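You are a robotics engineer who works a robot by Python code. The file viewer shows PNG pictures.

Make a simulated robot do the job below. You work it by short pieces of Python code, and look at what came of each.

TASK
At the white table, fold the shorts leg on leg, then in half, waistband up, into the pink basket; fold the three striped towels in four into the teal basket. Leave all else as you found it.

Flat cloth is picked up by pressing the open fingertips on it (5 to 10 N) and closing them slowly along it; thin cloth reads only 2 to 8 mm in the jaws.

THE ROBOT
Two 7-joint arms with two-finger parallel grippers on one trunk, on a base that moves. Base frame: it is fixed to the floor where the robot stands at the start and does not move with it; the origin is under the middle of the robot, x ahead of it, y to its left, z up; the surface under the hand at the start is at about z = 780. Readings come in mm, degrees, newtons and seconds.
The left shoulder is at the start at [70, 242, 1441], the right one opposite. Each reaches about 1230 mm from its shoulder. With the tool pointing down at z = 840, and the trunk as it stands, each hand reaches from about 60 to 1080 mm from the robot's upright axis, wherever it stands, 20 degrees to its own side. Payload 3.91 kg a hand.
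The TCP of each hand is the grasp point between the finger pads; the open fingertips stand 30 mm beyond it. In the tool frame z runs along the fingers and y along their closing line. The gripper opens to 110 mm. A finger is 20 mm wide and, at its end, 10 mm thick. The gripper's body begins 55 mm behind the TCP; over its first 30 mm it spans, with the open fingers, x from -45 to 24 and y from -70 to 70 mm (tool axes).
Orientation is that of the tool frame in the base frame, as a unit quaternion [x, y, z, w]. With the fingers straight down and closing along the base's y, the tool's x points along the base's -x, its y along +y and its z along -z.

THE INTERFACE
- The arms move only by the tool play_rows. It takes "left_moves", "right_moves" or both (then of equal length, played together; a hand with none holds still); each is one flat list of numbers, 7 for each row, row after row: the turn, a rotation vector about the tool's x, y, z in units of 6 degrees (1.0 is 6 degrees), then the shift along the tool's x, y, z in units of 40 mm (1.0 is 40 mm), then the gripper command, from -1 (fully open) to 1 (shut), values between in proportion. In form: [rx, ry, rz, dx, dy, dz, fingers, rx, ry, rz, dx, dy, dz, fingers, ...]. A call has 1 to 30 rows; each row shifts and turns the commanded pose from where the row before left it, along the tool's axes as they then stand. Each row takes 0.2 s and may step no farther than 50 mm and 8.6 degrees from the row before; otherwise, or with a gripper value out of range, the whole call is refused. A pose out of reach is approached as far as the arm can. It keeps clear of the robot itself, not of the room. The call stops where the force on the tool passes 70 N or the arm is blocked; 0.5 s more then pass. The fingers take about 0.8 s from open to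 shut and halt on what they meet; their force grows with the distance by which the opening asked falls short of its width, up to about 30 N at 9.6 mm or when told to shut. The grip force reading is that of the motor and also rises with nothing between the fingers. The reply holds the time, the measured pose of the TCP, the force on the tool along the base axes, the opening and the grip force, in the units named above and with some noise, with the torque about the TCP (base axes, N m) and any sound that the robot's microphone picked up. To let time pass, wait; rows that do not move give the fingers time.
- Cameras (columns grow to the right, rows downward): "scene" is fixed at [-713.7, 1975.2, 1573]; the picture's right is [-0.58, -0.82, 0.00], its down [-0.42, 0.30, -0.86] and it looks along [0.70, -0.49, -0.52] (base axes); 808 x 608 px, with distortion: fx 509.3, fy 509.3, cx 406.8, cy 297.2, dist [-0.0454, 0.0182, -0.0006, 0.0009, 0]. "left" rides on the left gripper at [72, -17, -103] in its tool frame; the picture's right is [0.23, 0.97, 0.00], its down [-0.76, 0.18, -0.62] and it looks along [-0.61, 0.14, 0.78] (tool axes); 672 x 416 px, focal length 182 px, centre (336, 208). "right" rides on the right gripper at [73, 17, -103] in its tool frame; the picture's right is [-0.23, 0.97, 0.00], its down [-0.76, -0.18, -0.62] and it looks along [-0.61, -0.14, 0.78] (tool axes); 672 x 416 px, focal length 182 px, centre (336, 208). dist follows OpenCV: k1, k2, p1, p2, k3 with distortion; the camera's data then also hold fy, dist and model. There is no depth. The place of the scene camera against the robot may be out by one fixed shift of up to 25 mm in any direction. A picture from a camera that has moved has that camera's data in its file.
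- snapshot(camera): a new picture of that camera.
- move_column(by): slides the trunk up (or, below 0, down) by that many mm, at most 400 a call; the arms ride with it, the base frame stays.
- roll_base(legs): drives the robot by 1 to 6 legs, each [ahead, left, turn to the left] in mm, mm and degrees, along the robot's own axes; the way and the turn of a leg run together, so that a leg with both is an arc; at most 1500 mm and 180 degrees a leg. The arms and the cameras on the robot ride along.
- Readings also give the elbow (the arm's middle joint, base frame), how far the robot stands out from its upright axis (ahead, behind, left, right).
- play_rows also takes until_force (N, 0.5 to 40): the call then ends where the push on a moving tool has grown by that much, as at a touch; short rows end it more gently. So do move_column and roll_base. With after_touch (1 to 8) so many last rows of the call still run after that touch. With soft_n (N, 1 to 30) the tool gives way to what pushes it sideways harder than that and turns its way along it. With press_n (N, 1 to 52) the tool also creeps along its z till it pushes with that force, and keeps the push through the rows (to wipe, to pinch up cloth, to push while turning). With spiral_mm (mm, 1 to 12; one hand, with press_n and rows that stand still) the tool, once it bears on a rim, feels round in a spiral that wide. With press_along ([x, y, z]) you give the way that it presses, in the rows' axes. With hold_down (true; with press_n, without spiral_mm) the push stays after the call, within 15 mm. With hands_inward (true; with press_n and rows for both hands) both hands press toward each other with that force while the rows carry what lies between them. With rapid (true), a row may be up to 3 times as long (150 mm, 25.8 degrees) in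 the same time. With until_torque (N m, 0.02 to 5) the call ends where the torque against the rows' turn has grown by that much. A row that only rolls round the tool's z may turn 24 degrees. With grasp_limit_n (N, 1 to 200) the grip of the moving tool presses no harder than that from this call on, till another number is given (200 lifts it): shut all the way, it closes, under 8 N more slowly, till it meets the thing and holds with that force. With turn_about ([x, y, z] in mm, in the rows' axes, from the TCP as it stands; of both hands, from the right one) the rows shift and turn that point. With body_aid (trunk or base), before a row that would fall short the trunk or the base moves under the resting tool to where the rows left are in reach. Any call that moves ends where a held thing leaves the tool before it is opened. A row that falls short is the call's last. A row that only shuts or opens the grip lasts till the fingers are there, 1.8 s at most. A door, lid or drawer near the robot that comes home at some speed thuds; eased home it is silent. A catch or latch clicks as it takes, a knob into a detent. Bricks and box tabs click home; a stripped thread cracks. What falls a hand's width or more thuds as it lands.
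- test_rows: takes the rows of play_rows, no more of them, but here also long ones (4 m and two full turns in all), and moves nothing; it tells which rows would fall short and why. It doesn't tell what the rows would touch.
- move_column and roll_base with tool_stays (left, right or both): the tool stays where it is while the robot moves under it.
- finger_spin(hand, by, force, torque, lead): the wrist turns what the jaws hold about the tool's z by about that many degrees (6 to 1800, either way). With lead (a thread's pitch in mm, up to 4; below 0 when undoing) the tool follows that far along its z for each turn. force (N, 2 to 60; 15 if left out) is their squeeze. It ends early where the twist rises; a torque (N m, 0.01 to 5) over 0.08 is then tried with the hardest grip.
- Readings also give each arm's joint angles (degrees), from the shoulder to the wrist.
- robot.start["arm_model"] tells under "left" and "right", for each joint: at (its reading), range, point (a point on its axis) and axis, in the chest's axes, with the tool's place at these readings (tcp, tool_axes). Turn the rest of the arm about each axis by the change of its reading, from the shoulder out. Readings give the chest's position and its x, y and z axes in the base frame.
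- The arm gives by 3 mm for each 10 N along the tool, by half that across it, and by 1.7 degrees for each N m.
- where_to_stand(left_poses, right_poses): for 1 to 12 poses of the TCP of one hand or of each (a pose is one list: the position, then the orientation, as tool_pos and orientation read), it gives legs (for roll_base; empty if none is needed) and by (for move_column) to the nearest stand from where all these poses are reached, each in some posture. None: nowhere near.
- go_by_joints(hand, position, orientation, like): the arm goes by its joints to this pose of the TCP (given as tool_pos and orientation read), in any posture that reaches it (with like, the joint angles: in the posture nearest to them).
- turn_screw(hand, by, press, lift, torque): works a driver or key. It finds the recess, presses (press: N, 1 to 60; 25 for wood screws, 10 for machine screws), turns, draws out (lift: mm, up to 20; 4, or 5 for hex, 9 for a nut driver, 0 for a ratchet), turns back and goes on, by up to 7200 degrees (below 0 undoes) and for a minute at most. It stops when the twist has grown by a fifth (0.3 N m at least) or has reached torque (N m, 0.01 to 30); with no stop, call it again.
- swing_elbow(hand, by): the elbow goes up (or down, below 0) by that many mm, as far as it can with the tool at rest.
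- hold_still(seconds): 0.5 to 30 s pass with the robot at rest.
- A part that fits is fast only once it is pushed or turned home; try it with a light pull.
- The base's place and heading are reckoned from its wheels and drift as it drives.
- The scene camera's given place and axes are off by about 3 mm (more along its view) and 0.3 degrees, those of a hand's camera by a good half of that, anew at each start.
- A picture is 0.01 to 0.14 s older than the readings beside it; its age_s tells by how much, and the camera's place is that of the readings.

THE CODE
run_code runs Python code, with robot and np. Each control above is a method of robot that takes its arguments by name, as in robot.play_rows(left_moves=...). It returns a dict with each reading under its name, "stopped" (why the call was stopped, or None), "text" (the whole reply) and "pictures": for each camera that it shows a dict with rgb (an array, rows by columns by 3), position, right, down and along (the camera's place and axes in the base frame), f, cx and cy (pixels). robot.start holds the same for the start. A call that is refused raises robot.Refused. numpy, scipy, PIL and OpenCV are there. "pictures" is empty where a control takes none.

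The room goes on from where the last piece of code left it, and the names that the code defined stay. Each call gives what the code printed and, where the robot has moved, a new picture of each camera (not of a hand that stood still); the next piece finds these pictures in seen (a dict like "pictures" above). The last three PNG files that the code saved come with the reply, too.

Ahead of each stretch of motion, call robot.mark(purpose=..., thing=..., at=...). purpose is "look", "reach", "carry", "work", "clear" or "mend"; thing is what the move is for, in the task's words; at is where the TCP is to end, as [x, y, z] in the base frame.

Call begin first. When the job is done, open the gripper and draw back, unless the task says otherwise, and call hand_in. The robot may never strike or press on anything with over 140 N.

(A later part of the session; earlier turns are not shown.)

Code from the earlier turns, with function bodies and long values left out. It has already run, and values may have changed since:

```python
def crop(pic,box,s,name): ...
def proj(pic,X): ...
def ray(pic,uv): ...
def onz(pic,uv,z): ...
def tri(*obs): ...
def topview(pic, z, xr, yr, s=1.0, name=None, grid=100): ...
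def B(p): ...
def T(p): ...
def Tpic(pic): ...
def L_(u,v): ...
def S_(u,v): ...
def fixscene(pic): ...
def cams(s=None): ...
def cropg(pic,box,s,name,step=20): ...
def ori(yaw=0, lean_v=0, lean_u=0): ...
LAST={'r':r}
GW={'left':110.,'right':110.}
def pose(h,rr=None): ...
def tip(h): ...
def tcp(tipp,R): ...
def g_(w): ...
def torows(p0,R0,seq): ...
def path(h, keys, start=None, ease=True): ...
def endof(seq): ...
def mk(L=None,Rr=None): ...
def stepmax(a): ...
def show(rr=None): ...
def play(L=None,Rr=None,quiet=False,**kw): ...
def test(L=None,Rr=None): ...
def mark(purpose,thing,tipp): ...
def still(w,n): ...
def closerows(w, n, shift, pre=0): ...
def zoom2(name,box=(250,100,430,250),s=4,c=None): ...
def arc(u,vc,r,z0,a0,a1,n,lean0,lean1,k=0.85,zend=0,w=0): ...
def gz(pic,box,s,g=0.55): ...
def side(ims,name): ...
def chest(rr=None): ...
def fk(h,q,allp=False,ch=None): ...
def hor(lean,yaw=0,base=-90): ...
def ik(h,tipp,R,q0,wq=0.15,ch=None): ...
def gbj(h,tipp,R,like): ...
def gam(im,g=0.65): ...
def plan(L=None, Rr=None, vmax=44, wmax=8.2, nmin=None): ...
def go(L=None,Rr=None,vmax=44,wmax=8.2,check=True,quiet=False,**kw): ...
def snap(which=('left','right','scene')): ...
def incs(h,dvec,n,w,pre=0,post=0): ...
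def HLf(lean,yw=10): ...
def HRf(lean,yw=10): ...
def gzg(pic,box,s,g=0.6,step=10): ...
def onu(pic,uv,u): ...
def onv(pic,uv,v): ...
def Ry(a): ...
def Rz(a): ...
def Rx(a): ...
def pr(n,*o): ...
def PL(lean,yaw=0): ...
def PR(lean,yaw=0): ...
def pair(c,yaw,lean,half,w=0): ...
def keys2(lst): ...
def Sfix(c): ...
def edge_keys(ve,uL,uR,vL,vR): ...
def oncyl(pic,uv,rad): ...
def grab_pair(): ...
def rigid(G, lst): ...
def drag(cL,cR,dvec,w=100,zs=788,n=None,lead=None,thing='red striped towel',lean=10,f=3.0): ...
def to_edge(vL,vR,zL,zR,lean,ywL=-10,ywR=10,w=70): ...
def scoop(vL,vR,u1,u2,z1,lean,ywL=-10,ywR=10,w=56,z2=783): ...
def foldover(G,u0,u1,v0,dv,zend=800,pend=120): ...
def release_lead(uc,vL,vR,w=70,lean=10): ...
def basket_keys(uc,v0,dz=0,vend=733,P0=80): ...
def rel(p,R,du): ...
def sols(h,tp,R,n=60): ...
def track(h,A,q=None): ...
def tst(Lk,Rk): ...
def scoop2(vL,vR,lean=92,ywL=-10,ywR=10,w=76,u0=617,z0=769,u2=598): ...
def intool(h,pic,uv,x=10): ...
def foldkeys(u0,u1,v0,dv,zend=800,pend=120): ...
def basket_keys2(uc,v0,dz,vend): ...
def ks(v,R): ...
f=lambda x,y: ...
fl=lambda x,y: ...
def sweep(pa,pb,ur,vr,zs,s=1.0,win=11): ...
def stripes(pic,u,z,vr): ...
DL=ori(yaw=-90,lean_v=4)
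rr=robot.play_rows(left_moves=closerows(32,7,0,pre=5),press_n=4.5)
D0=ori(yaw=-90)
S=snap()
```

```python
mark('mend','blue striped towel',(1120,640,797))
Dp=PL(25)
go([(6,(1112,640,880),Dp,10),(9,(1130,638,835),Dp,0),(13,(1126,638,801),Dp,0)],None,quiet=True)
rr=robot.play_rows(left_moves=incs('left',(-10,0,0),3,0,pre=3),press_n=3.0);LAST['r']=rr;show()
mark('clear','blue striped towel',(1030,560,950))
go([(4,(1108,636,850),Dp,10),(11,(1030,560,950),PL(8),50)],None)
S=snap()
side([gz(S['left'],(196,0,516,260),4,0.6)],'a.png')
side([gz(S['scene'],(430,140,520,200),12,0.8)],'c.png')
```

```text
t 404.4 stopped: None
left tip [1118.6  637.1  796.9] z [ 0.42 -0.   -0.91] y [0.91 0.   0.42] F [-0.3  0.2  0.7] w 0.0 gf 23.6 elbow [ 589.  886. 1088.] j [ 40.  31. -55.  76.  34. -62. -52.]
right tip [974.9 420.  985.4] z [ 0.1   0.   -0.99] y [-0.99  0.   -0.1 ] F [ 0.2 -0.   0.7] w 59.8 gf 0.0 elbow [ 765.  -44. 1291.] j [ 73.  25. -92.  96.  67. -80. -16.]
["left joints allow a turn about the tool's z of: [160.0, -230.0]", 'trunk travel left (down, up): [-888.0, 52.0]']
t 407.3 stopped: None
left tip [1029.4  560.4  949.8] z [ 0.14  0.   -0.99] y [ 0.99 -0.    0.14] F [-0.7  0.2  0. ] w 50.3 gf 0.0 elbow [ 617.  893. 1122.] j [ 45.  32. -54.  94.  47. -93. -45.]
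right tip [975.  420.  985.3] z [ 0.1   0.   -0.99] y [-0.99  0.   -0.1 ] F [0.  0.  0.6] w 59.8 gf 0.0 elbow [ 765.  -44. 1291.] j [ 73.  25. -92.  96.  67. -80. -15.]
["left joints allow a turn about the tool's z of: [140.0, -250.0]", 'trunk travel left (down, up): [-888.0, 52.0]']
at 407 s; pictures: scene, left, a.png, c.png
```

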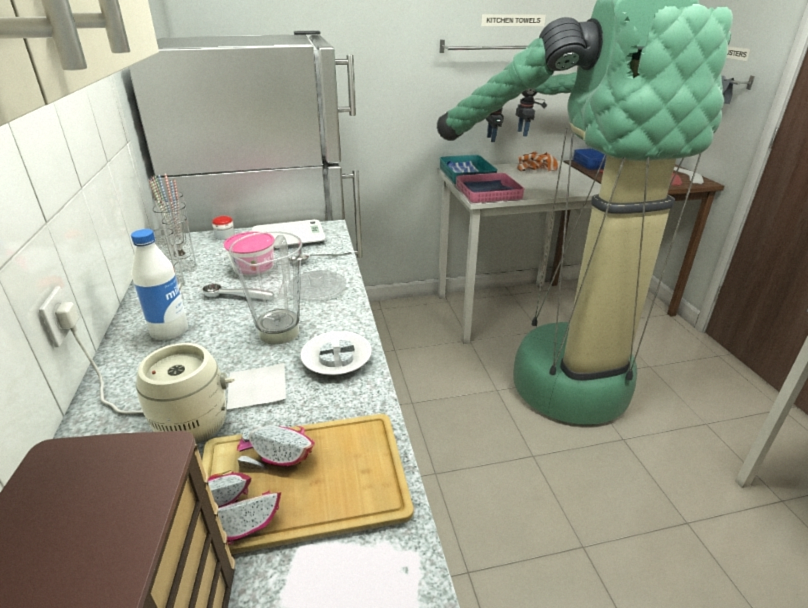

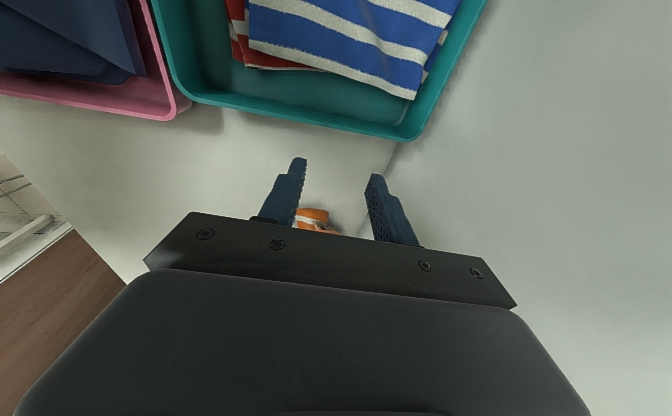

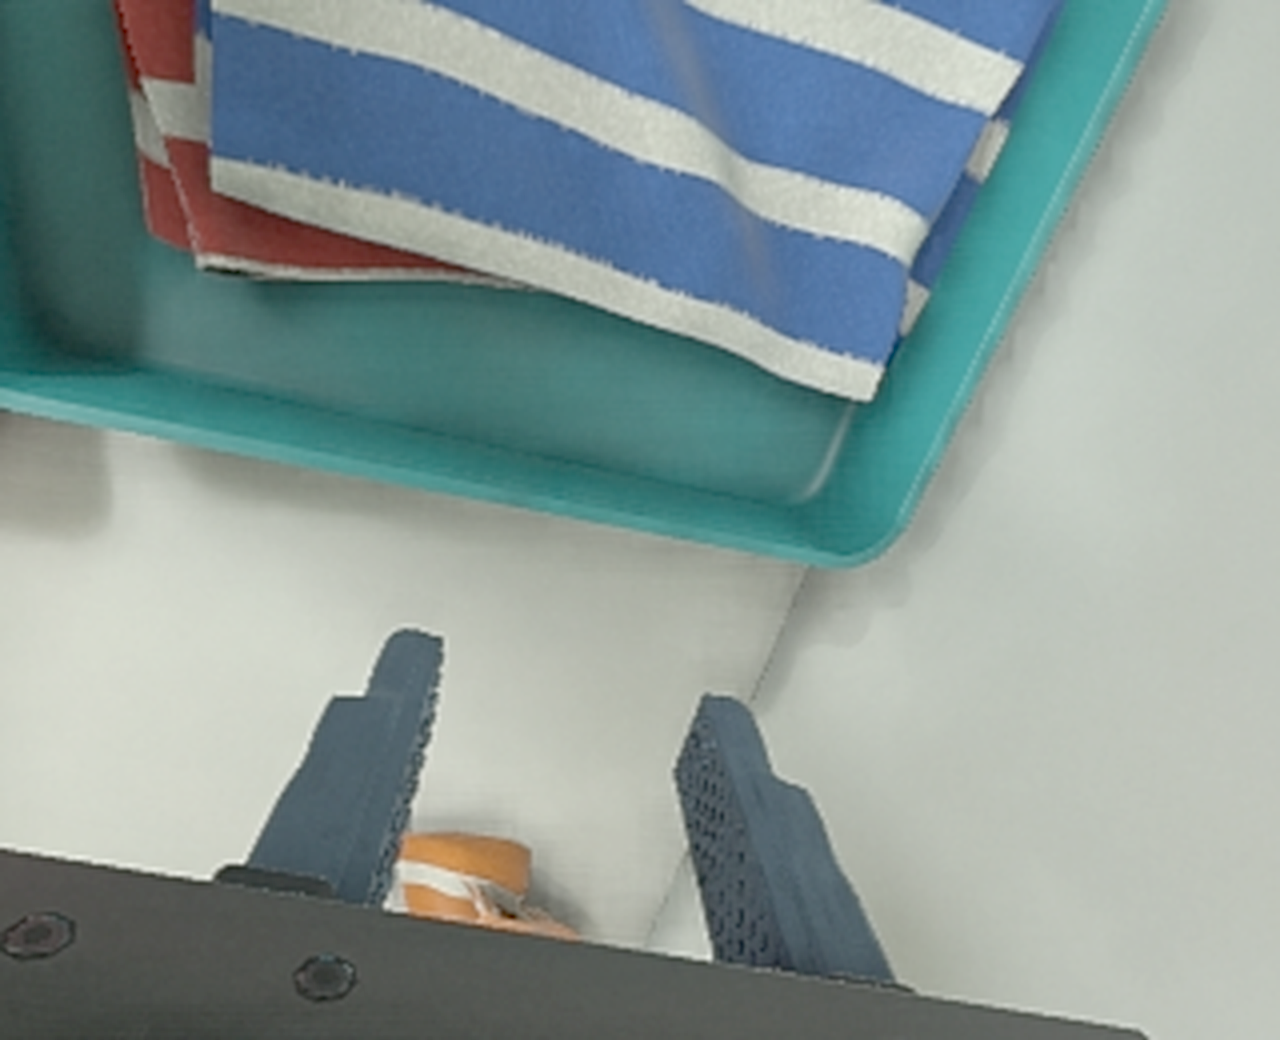

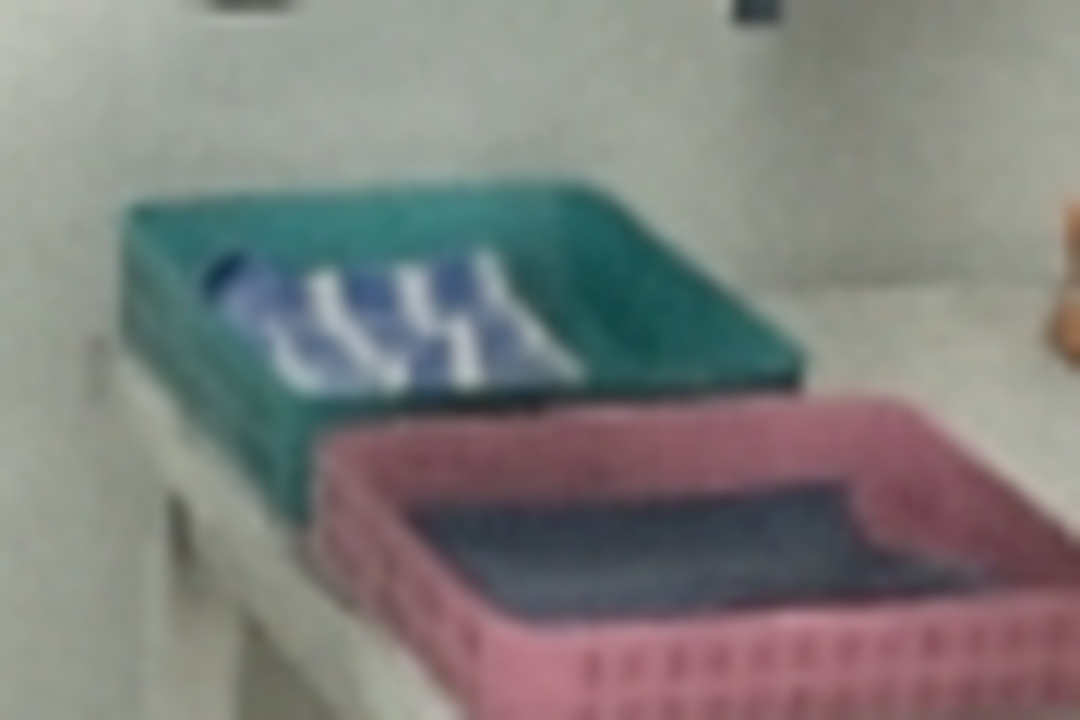

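```python
mark('reach','orange striped towel',(995,330,915))
go([(8,(1005,395,915),PL(10),50)],[(8,(990,255,915),PR(10),50)])
S=snap();SO1=S
side([gz(S['left'],(196,0,516,260),4,0.65)],'a.png')
side([gz(S['right'],(156,0,476,260),4,0.65)],'b.png')
side([topview(S['left'],810,(940,1180),(130,450),2.8,grid=50),topview(S['right'],810,(940,1180),(130,450),2.8,grid=50)],'c.png')
```

```text
t 410.3 stopped: None
left tip [1004.7  395.2  915.1] z [ 0.17 -0.   -0.99] y [ 0.99 -0.    0.17] F [-0.4 -0.3  0.3] w 50.3 gf 0.0 elbow [ 645.  786. 1086.] j [ 44.  20. -59.  91.  39. -93. -36.]
right tip [989.8 255.9 914.3] z [ 0.17 -0.   -0.99] y [-0.99 -0.   -0.17] F [-0.1 -0.1  0.9] w 49.6 gf 0.0 elbow [ 699. -159. 1277.] j [ 68.  39. -94.  98.  60. -71. -23.]
["left joints allow a turn about the tool's z of: [150.0, -180.0]", "right joints allow a turn about the tool's z of: [250.0, -160.0]", 'trunk travel left (down, up): [-888.0, 52.0]']
at 410 s; pictures: scene, right, left, a.png, b.png, c.png
```

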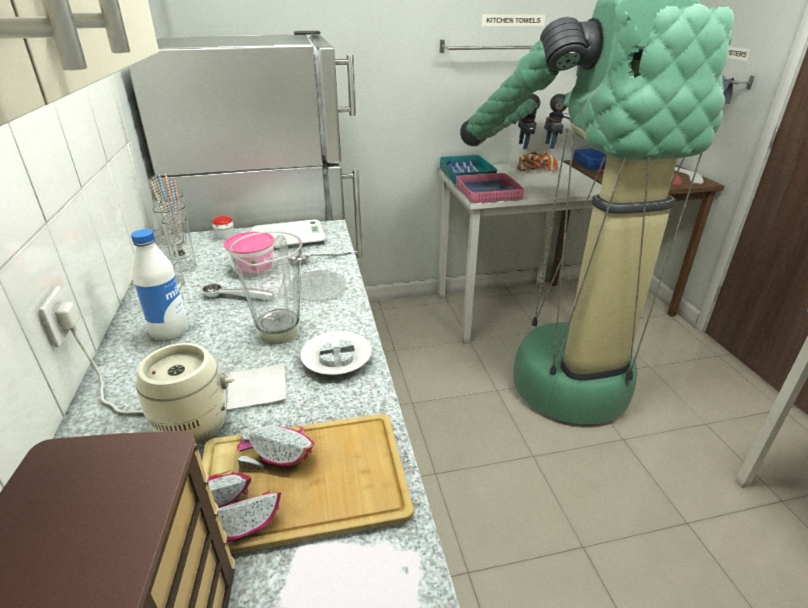

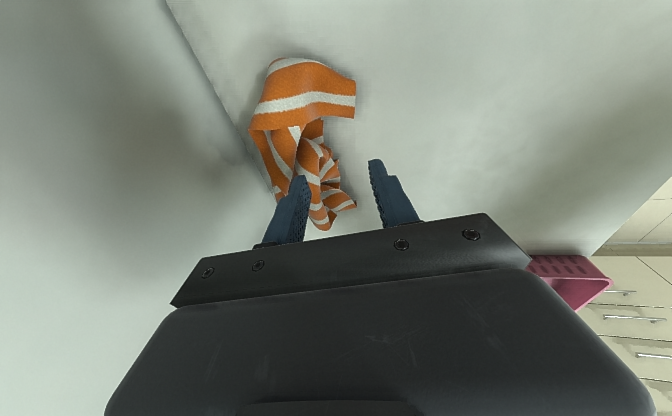

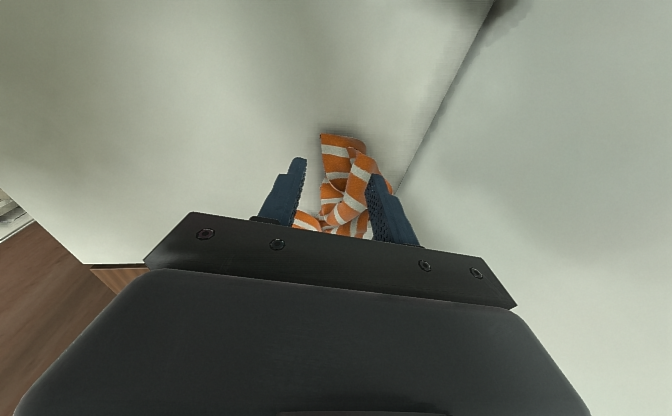

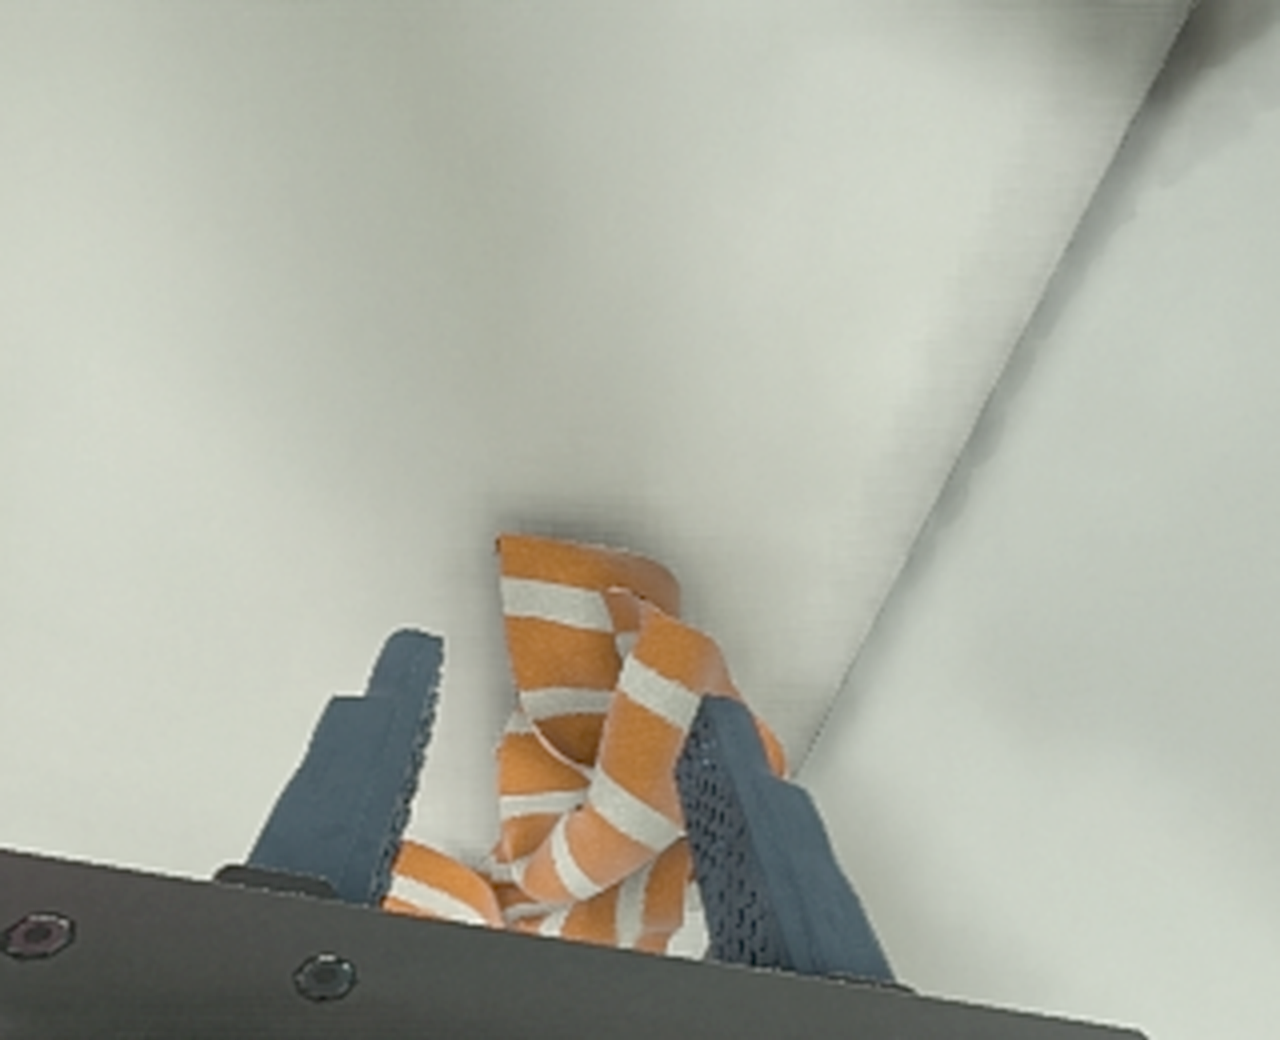

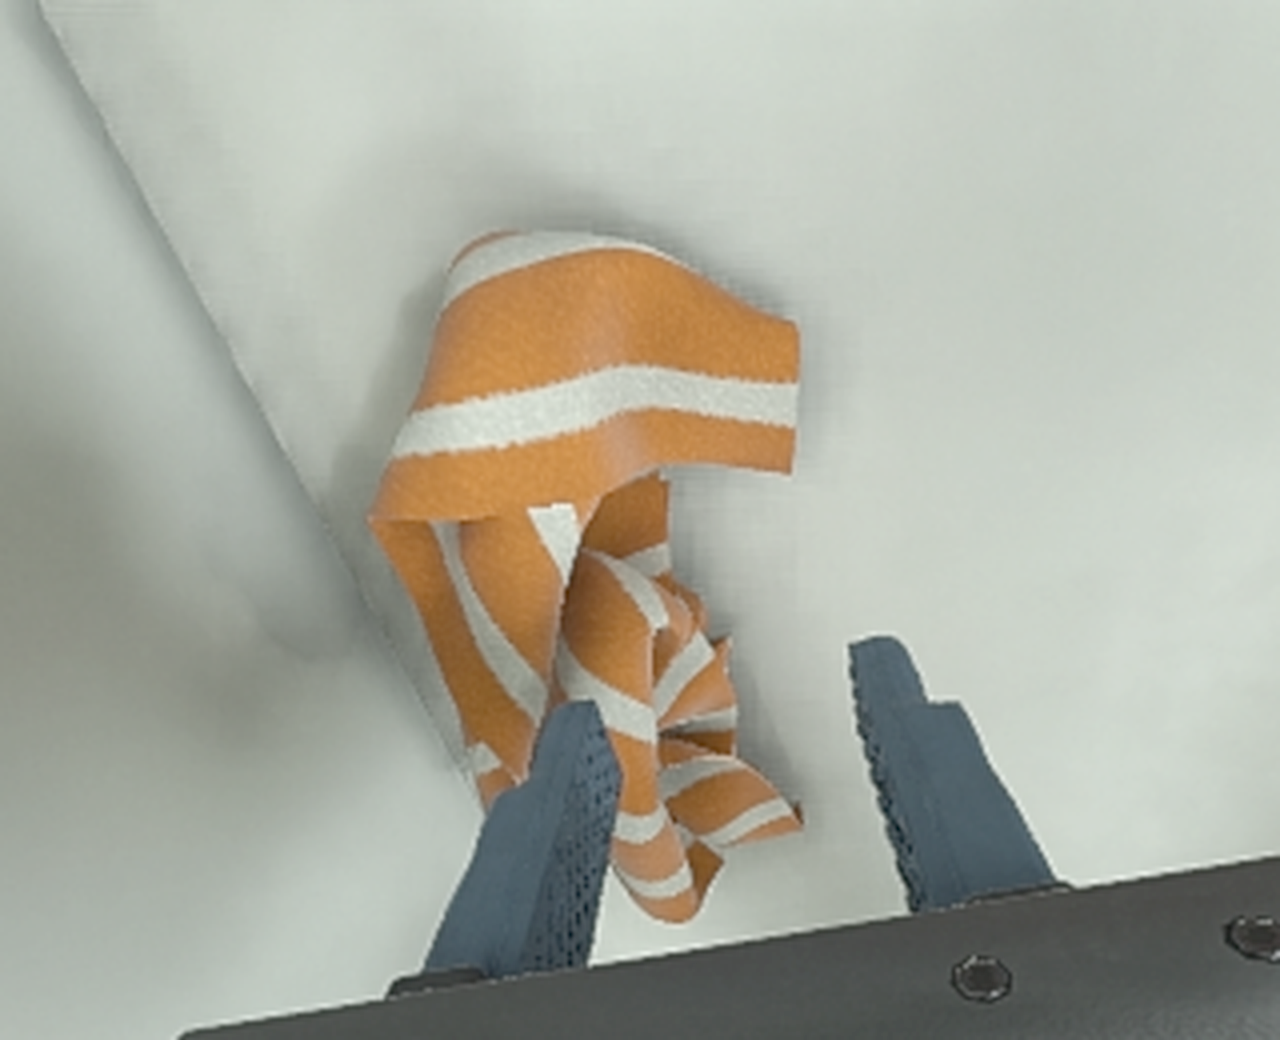

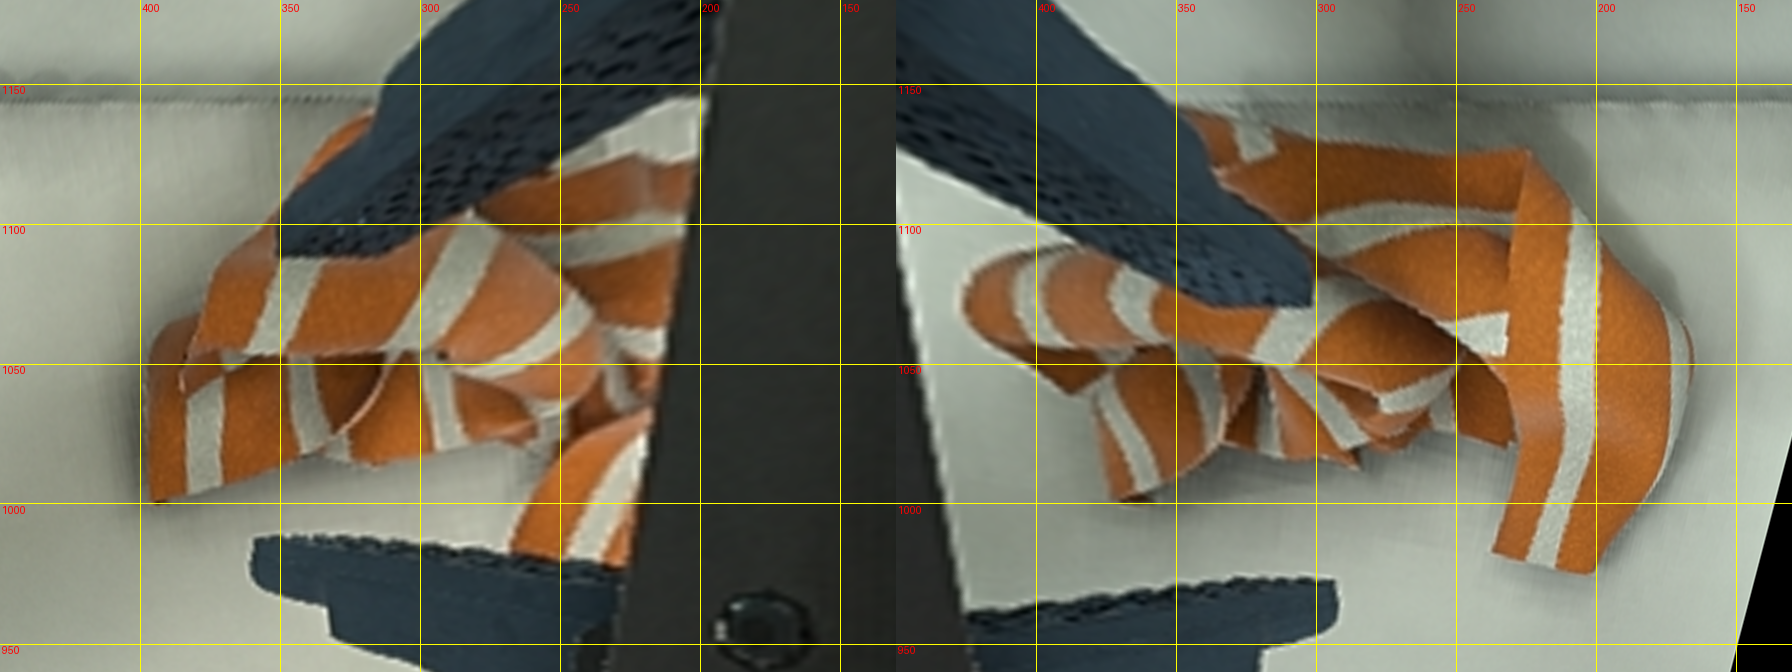

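```python
mark('reach','orange striped towel',(945,290,820))
go([(9,(950,352,822),PL(42,-28),70)],[(9,(935,222,818),PR(42,5),60)])
S=snap();SO2=S
side([gz(S['left'],(256,70,476,260),6,0.6)],'a.png')
side([gz(S['right'],(216,80,416,260),6,0.6)],'b.png')
side([gz(SO1['scene'],(510,145,565,178),22,0.7)],'c.png')
```

```text
t 412.6 stopped: None
left tip [950.3 352.2 821.8] z [ 0.59 -0.31 -0.74] y [ 0.66 -0.35  0.67] F [-0.9  0.2 -0.1] w 70.4 gf 0.0 elbow [ 554.  848. 1037.] j [ 34.  27. -69.  99.  13. -54. -47.]
right tip [935.3 221.5 818.5] z [ 0.67  0.06 -0.74] y [-0.74 -0.06 -0.67] F [-0.3 -0.6  1.2] w 59.8 gf 0.1 elbow [ 611. -211. 1201.] j [ 54.  46. -98. 107.   6. -58.   0.]
["left joints allow a turn about the tool's z of: [210.0, -140.0]", "right joints allow a turn about the tool's z of: [260.0, -210.0]", 'trunk travel left (down, up): [-888.0, 52.0]']
at 413 s; pictures: scene, right, left, a.png, b.png, c.png
```

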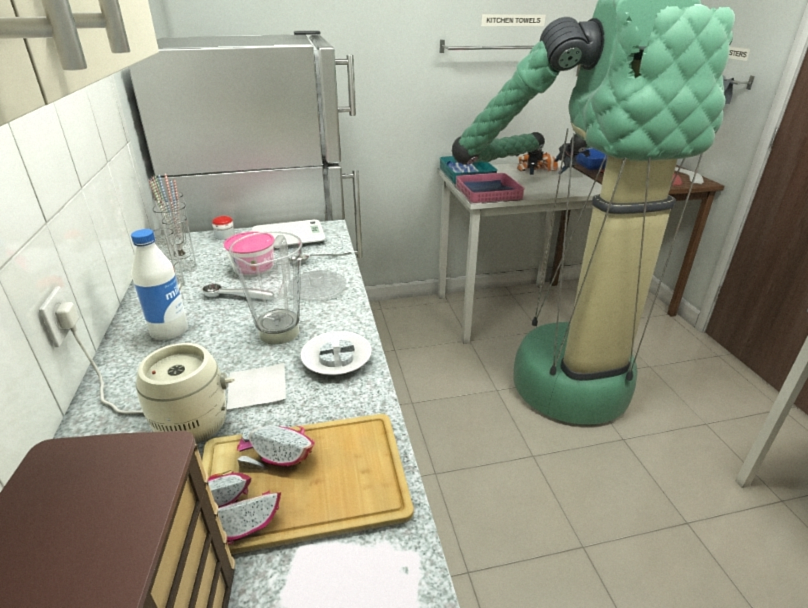

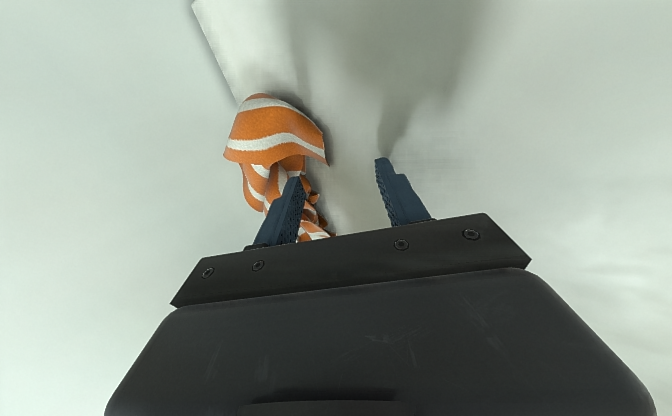

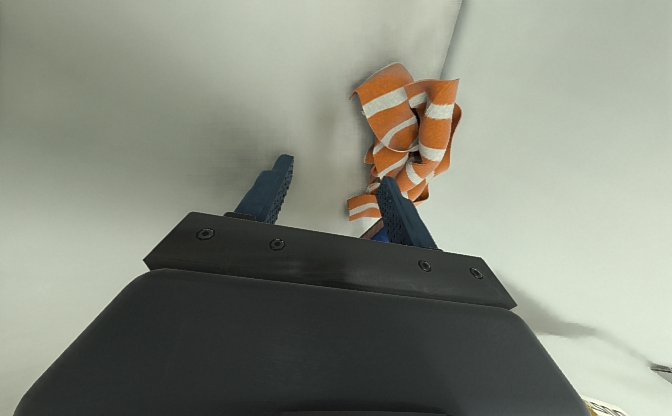

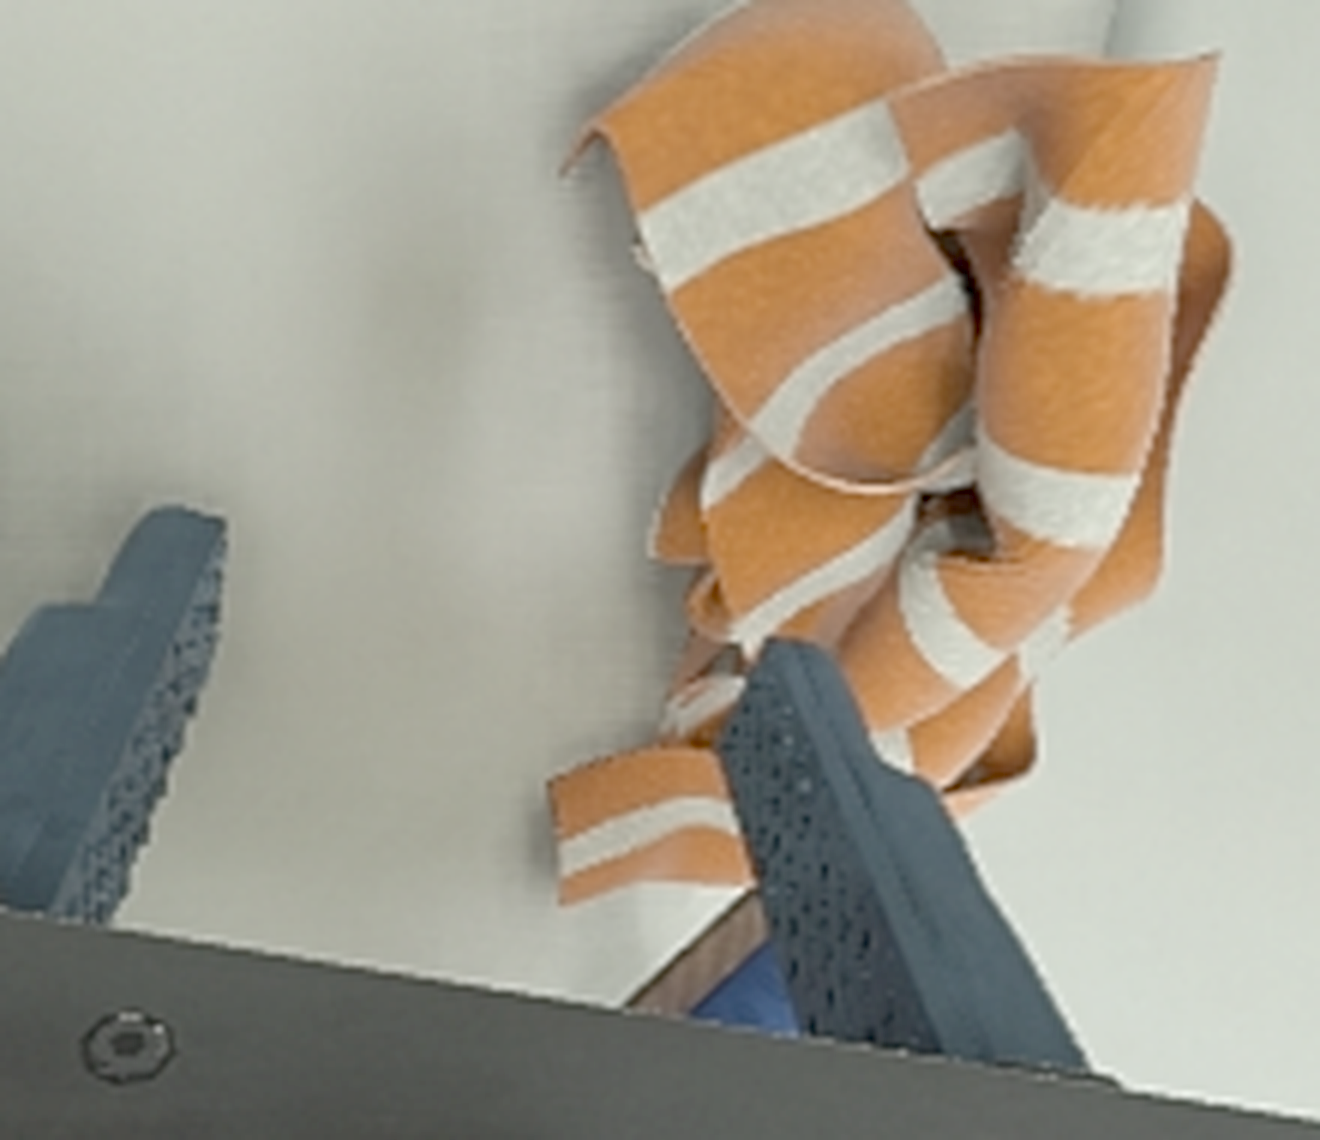

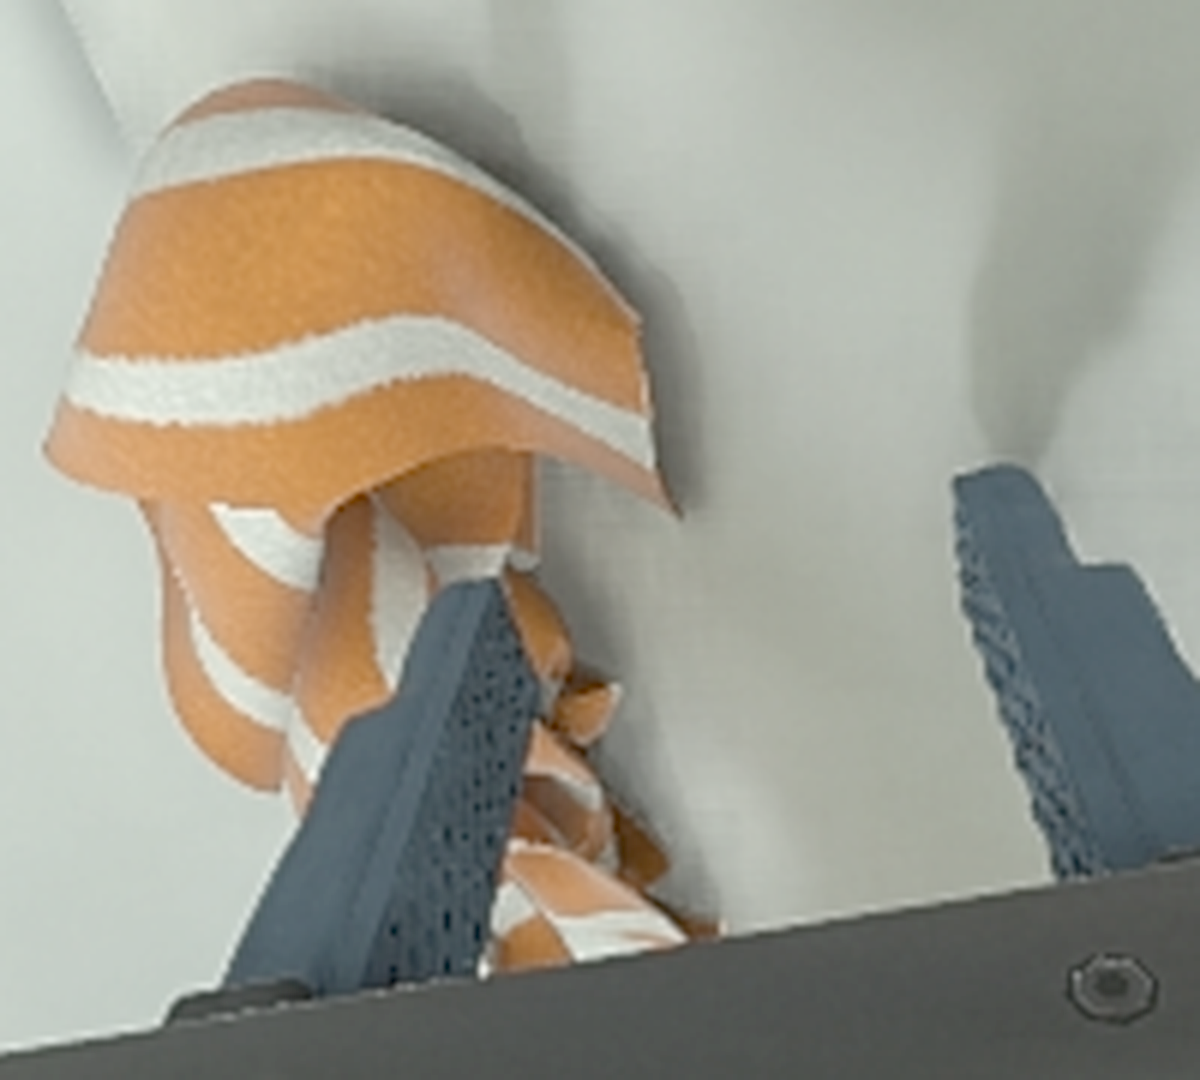

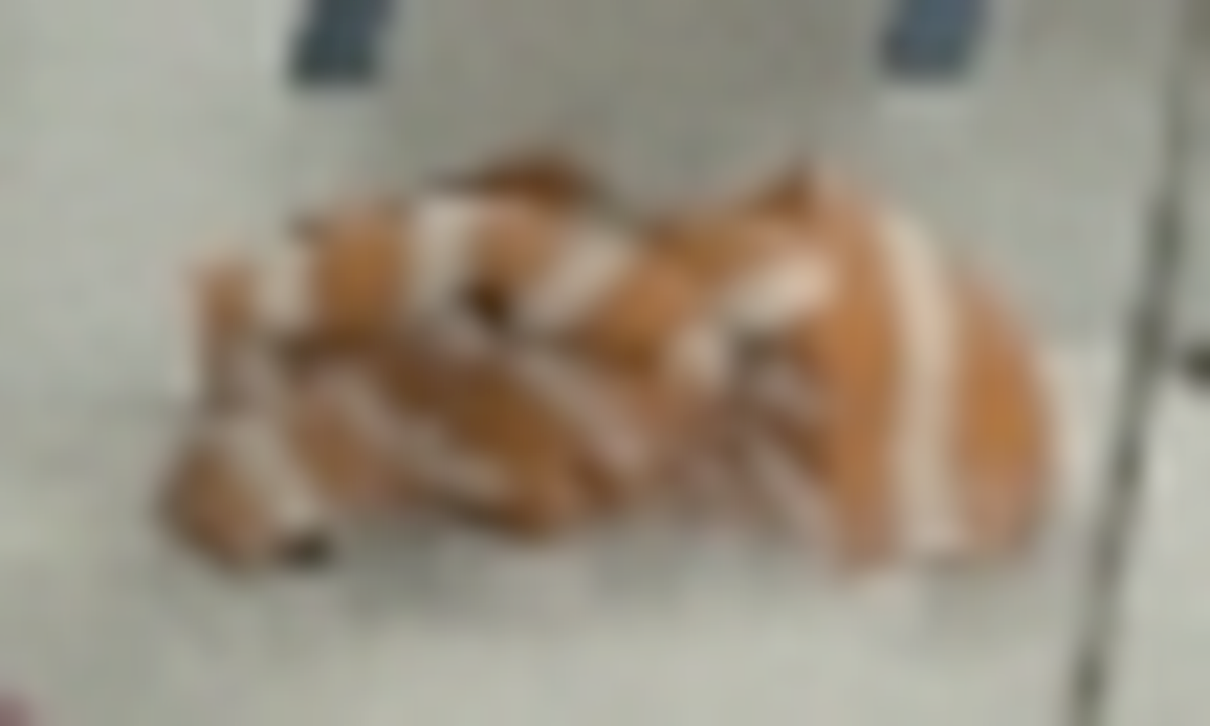

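```python
r1=lambda x,y:(156+x/4,y/4);r2=lambda x,y:(216+x/6,80+y/6);l2=lambda x,y:(256+x/6,70+y/6)
c=pr('corner',(SO1['right'],r1(793,473)),(SO2['right'],r2(682,517)),(SO2['left'],l2(548,783)))
pr('hem fold',(SO1['right'],r1(799,323)),(SO2['right'],r2(639,318)),(SO2['left'],l2(562,905)))
pr('stripe end',(SO1['right'],r1(797,405)),(SO2['right'],r2(652,440)),(SO2['left'],l2(560,858)))
# side edge: curves in two views
E2=[r2(*p) for p in ((682,517),(620,485),(560,458),(500,448),(440,458),(380,490),(325,520))]
E1=np.array([r1(*p) for p in ((793,473),(750,468),(700,464),(660,466),(630,480),(600,497),(570,503),(520,508),(440,520),(372,520))])
E1d=np.concatenate([np.linspace(E1[i],E1[i+1],20) for i in range(len(E1)-1)])
for p in E2:
    best=min(((np.abs(tri((SO2['right'],p),(SO1['right'],q))[1]).max(),i) for i,q in enumerate(E1d)))
    print(tri((SO2['right'],p),(SO1['right'],E1d[best[1]]))[0].round(1),best[0])
print(onz(SO1['right'],r1(660,475),783),onz(SO2['right'],r2(538,455),783),onz(SO2['right'],r2(538,555),783))
```

```text
corner [985.6 243.5 781.4] 1.1
hem fold [977.  202.  789.5] 2.0
stripe end [980.2 222.9 789.1] 1.2
[986.9 244.7 778.3] 0.1
[1001.5  239.9  780. ] 0.0
[1014.7  235.5  783.1] 0.1
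[1025.2  232.3  789.5] 0.1
[1035.2  232.5  797.8] 0.0
[1027.7  228.6  816.5] 0.0
[1021.   225.2  831.8] 0.0
[1030.04344504  236.02530716  783.        ] [1022.25014569  236.29392493  783.        ] [1034.1261526   263.88113835  783.        ]
at 413 s; pictures: none, as the robot has not moved
```

```python
mark('reach','orange striped towel',(992,229,782))
DL=PL(0,-12)
Lk=[(5,(955,330,865),PL(26,-22),50),(10,(985,245,860),PL(4,-13),30),(14,(992,229,815),DL,27),(17,(992,229,788),DL,27)]
Rk=[(5,(865,170,870),PR(30,0),60),(11,(800,130,950),ori(yaw=90,lean_v=-25,lean_u=-8),60),(17,(790,130,1000),ori(yaw=90,lean_v=-55),70)]
go(Lk,Rk,quiet=True)
S=snap()
side([gz(S['left'],(256,90,416,250),6,0.6)],'a.png')
show()
```

```text
t 416.5 stopped: None
left tip [991.6 227.8 787.4] z [ 0.01  0.   -1.  ] y [ 0.98 -0.21  0.01] F [-0.4 -0.2  0.2] w 27.5 gf 0.0 elbow [ 666.  617. 1072.] j [ 45.   2. -66.  65.  41. -86. -49.]
right tip [790.9 131.  999.9] z [-0.    0.82 -0.57] y [-1.  0.  0.] F [ 0.1 -0.2  1.2] w 69.7 gf 0.0 elbow [ 452. -361. 1338.] j [ 57.  73. -88. 116. 128. -38. -82.]
["left joints allow a turn about the tool's z of: [130.0, -170.0]", "right joints allow a turn about the tool's z of: [280.0, -90.0]", 'trunk travel left (down, up): [-888.0, 52.0]']
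at 416 s; pictures: scene, right, left, a.png
```

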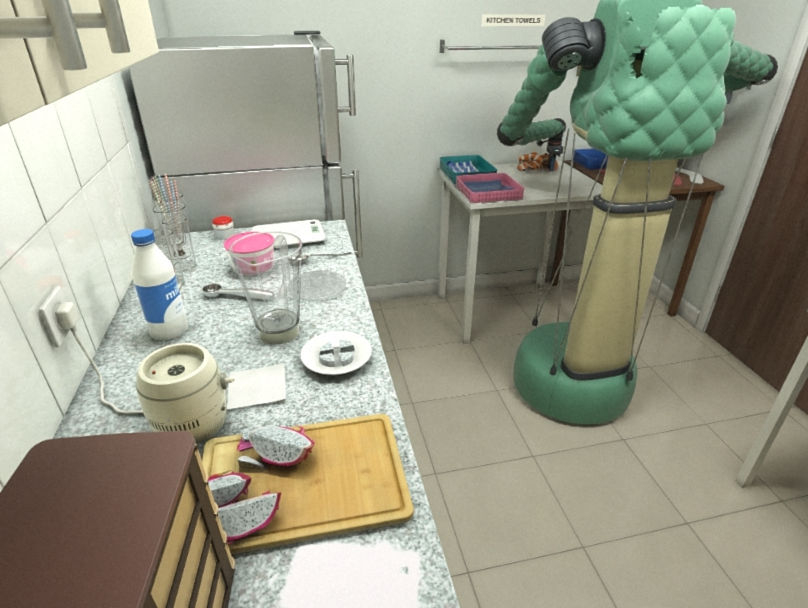

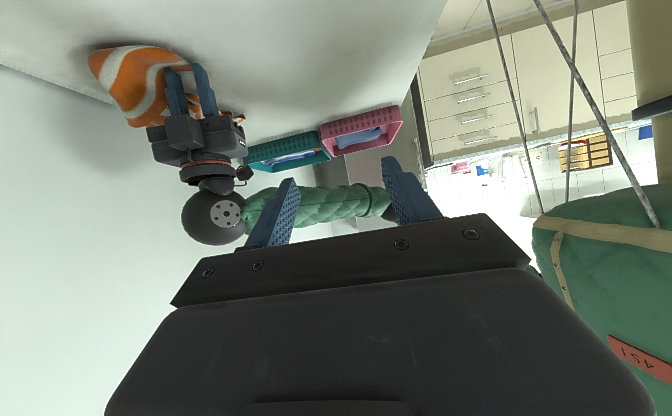

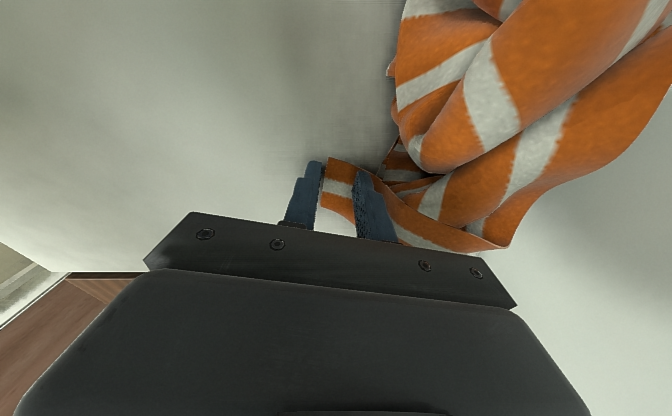

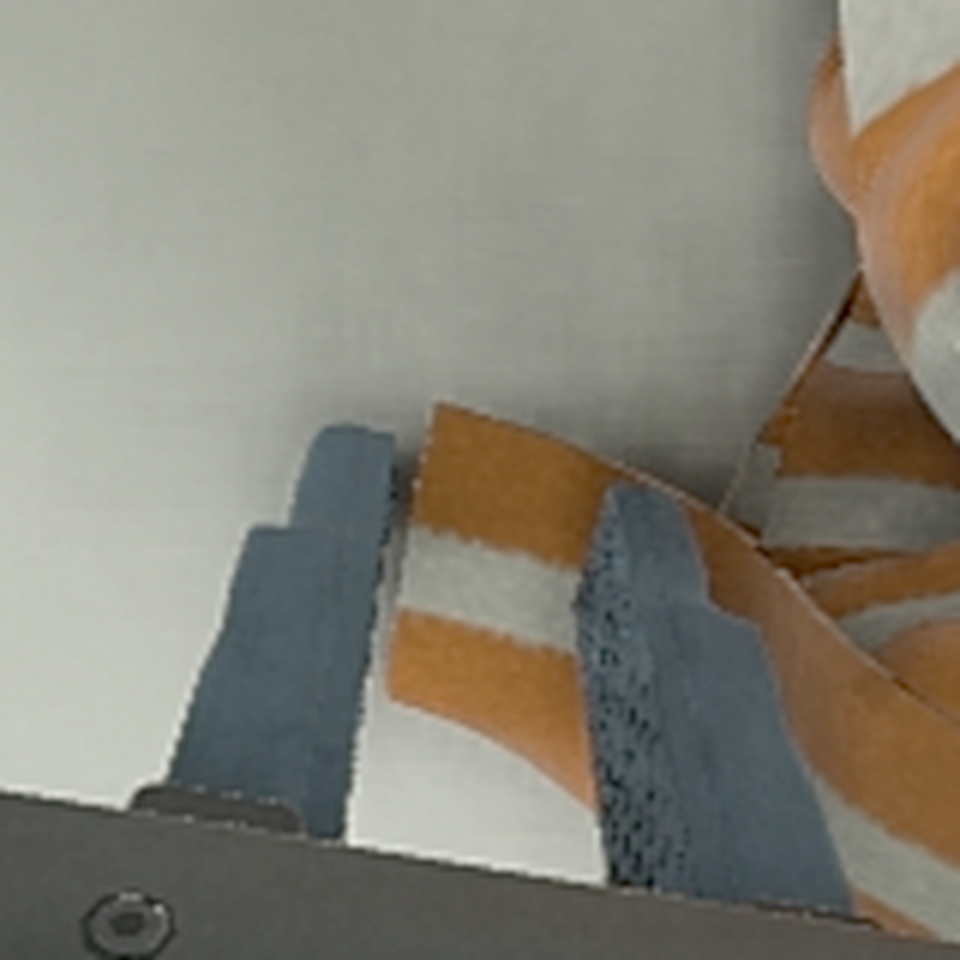

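```python
rr=robot.play_rows(left_moves=closerows(27,7,0,pre=4),press_n=5.0);LAST['r']=rr;GW['left']=0;show()
S=snap()
side([gz(S['left'],(286,120,406,240),8,0.6),gz(S['right'],(130,30,250,150),8,0.6)],'a.png')
```

```text
t 425.8 stopped: None
left tip [992.2 228.4 781.8] z [ 0.01 -0.   -1.  ] y [ 0.98 -0.21  0.01] F [ 0.7 -0.3  4.6] w 2.4 gf 7.6 elbow [ 665.  615. 1071.] j [ 45.   2. -66.  64.  41. -85. -49.]
right tip [ 790.5  131.2 1000.3] z [-0.    0.82 -0.57] y [-1.  0.  0.] F [-0.3 -0.4  1.1] w 69.7 gf 0.1 elbow [ 452. -361. 1338.] j [ 57.  73. -89. 116. 128. -38. -82.]
["left joints allow a turn about the tool's z of: [130.0, -160.0]", 'trunk travel left (down, up): [-888.0, 52.0]']
at 426 s; pictures: scene, left, a.png
```

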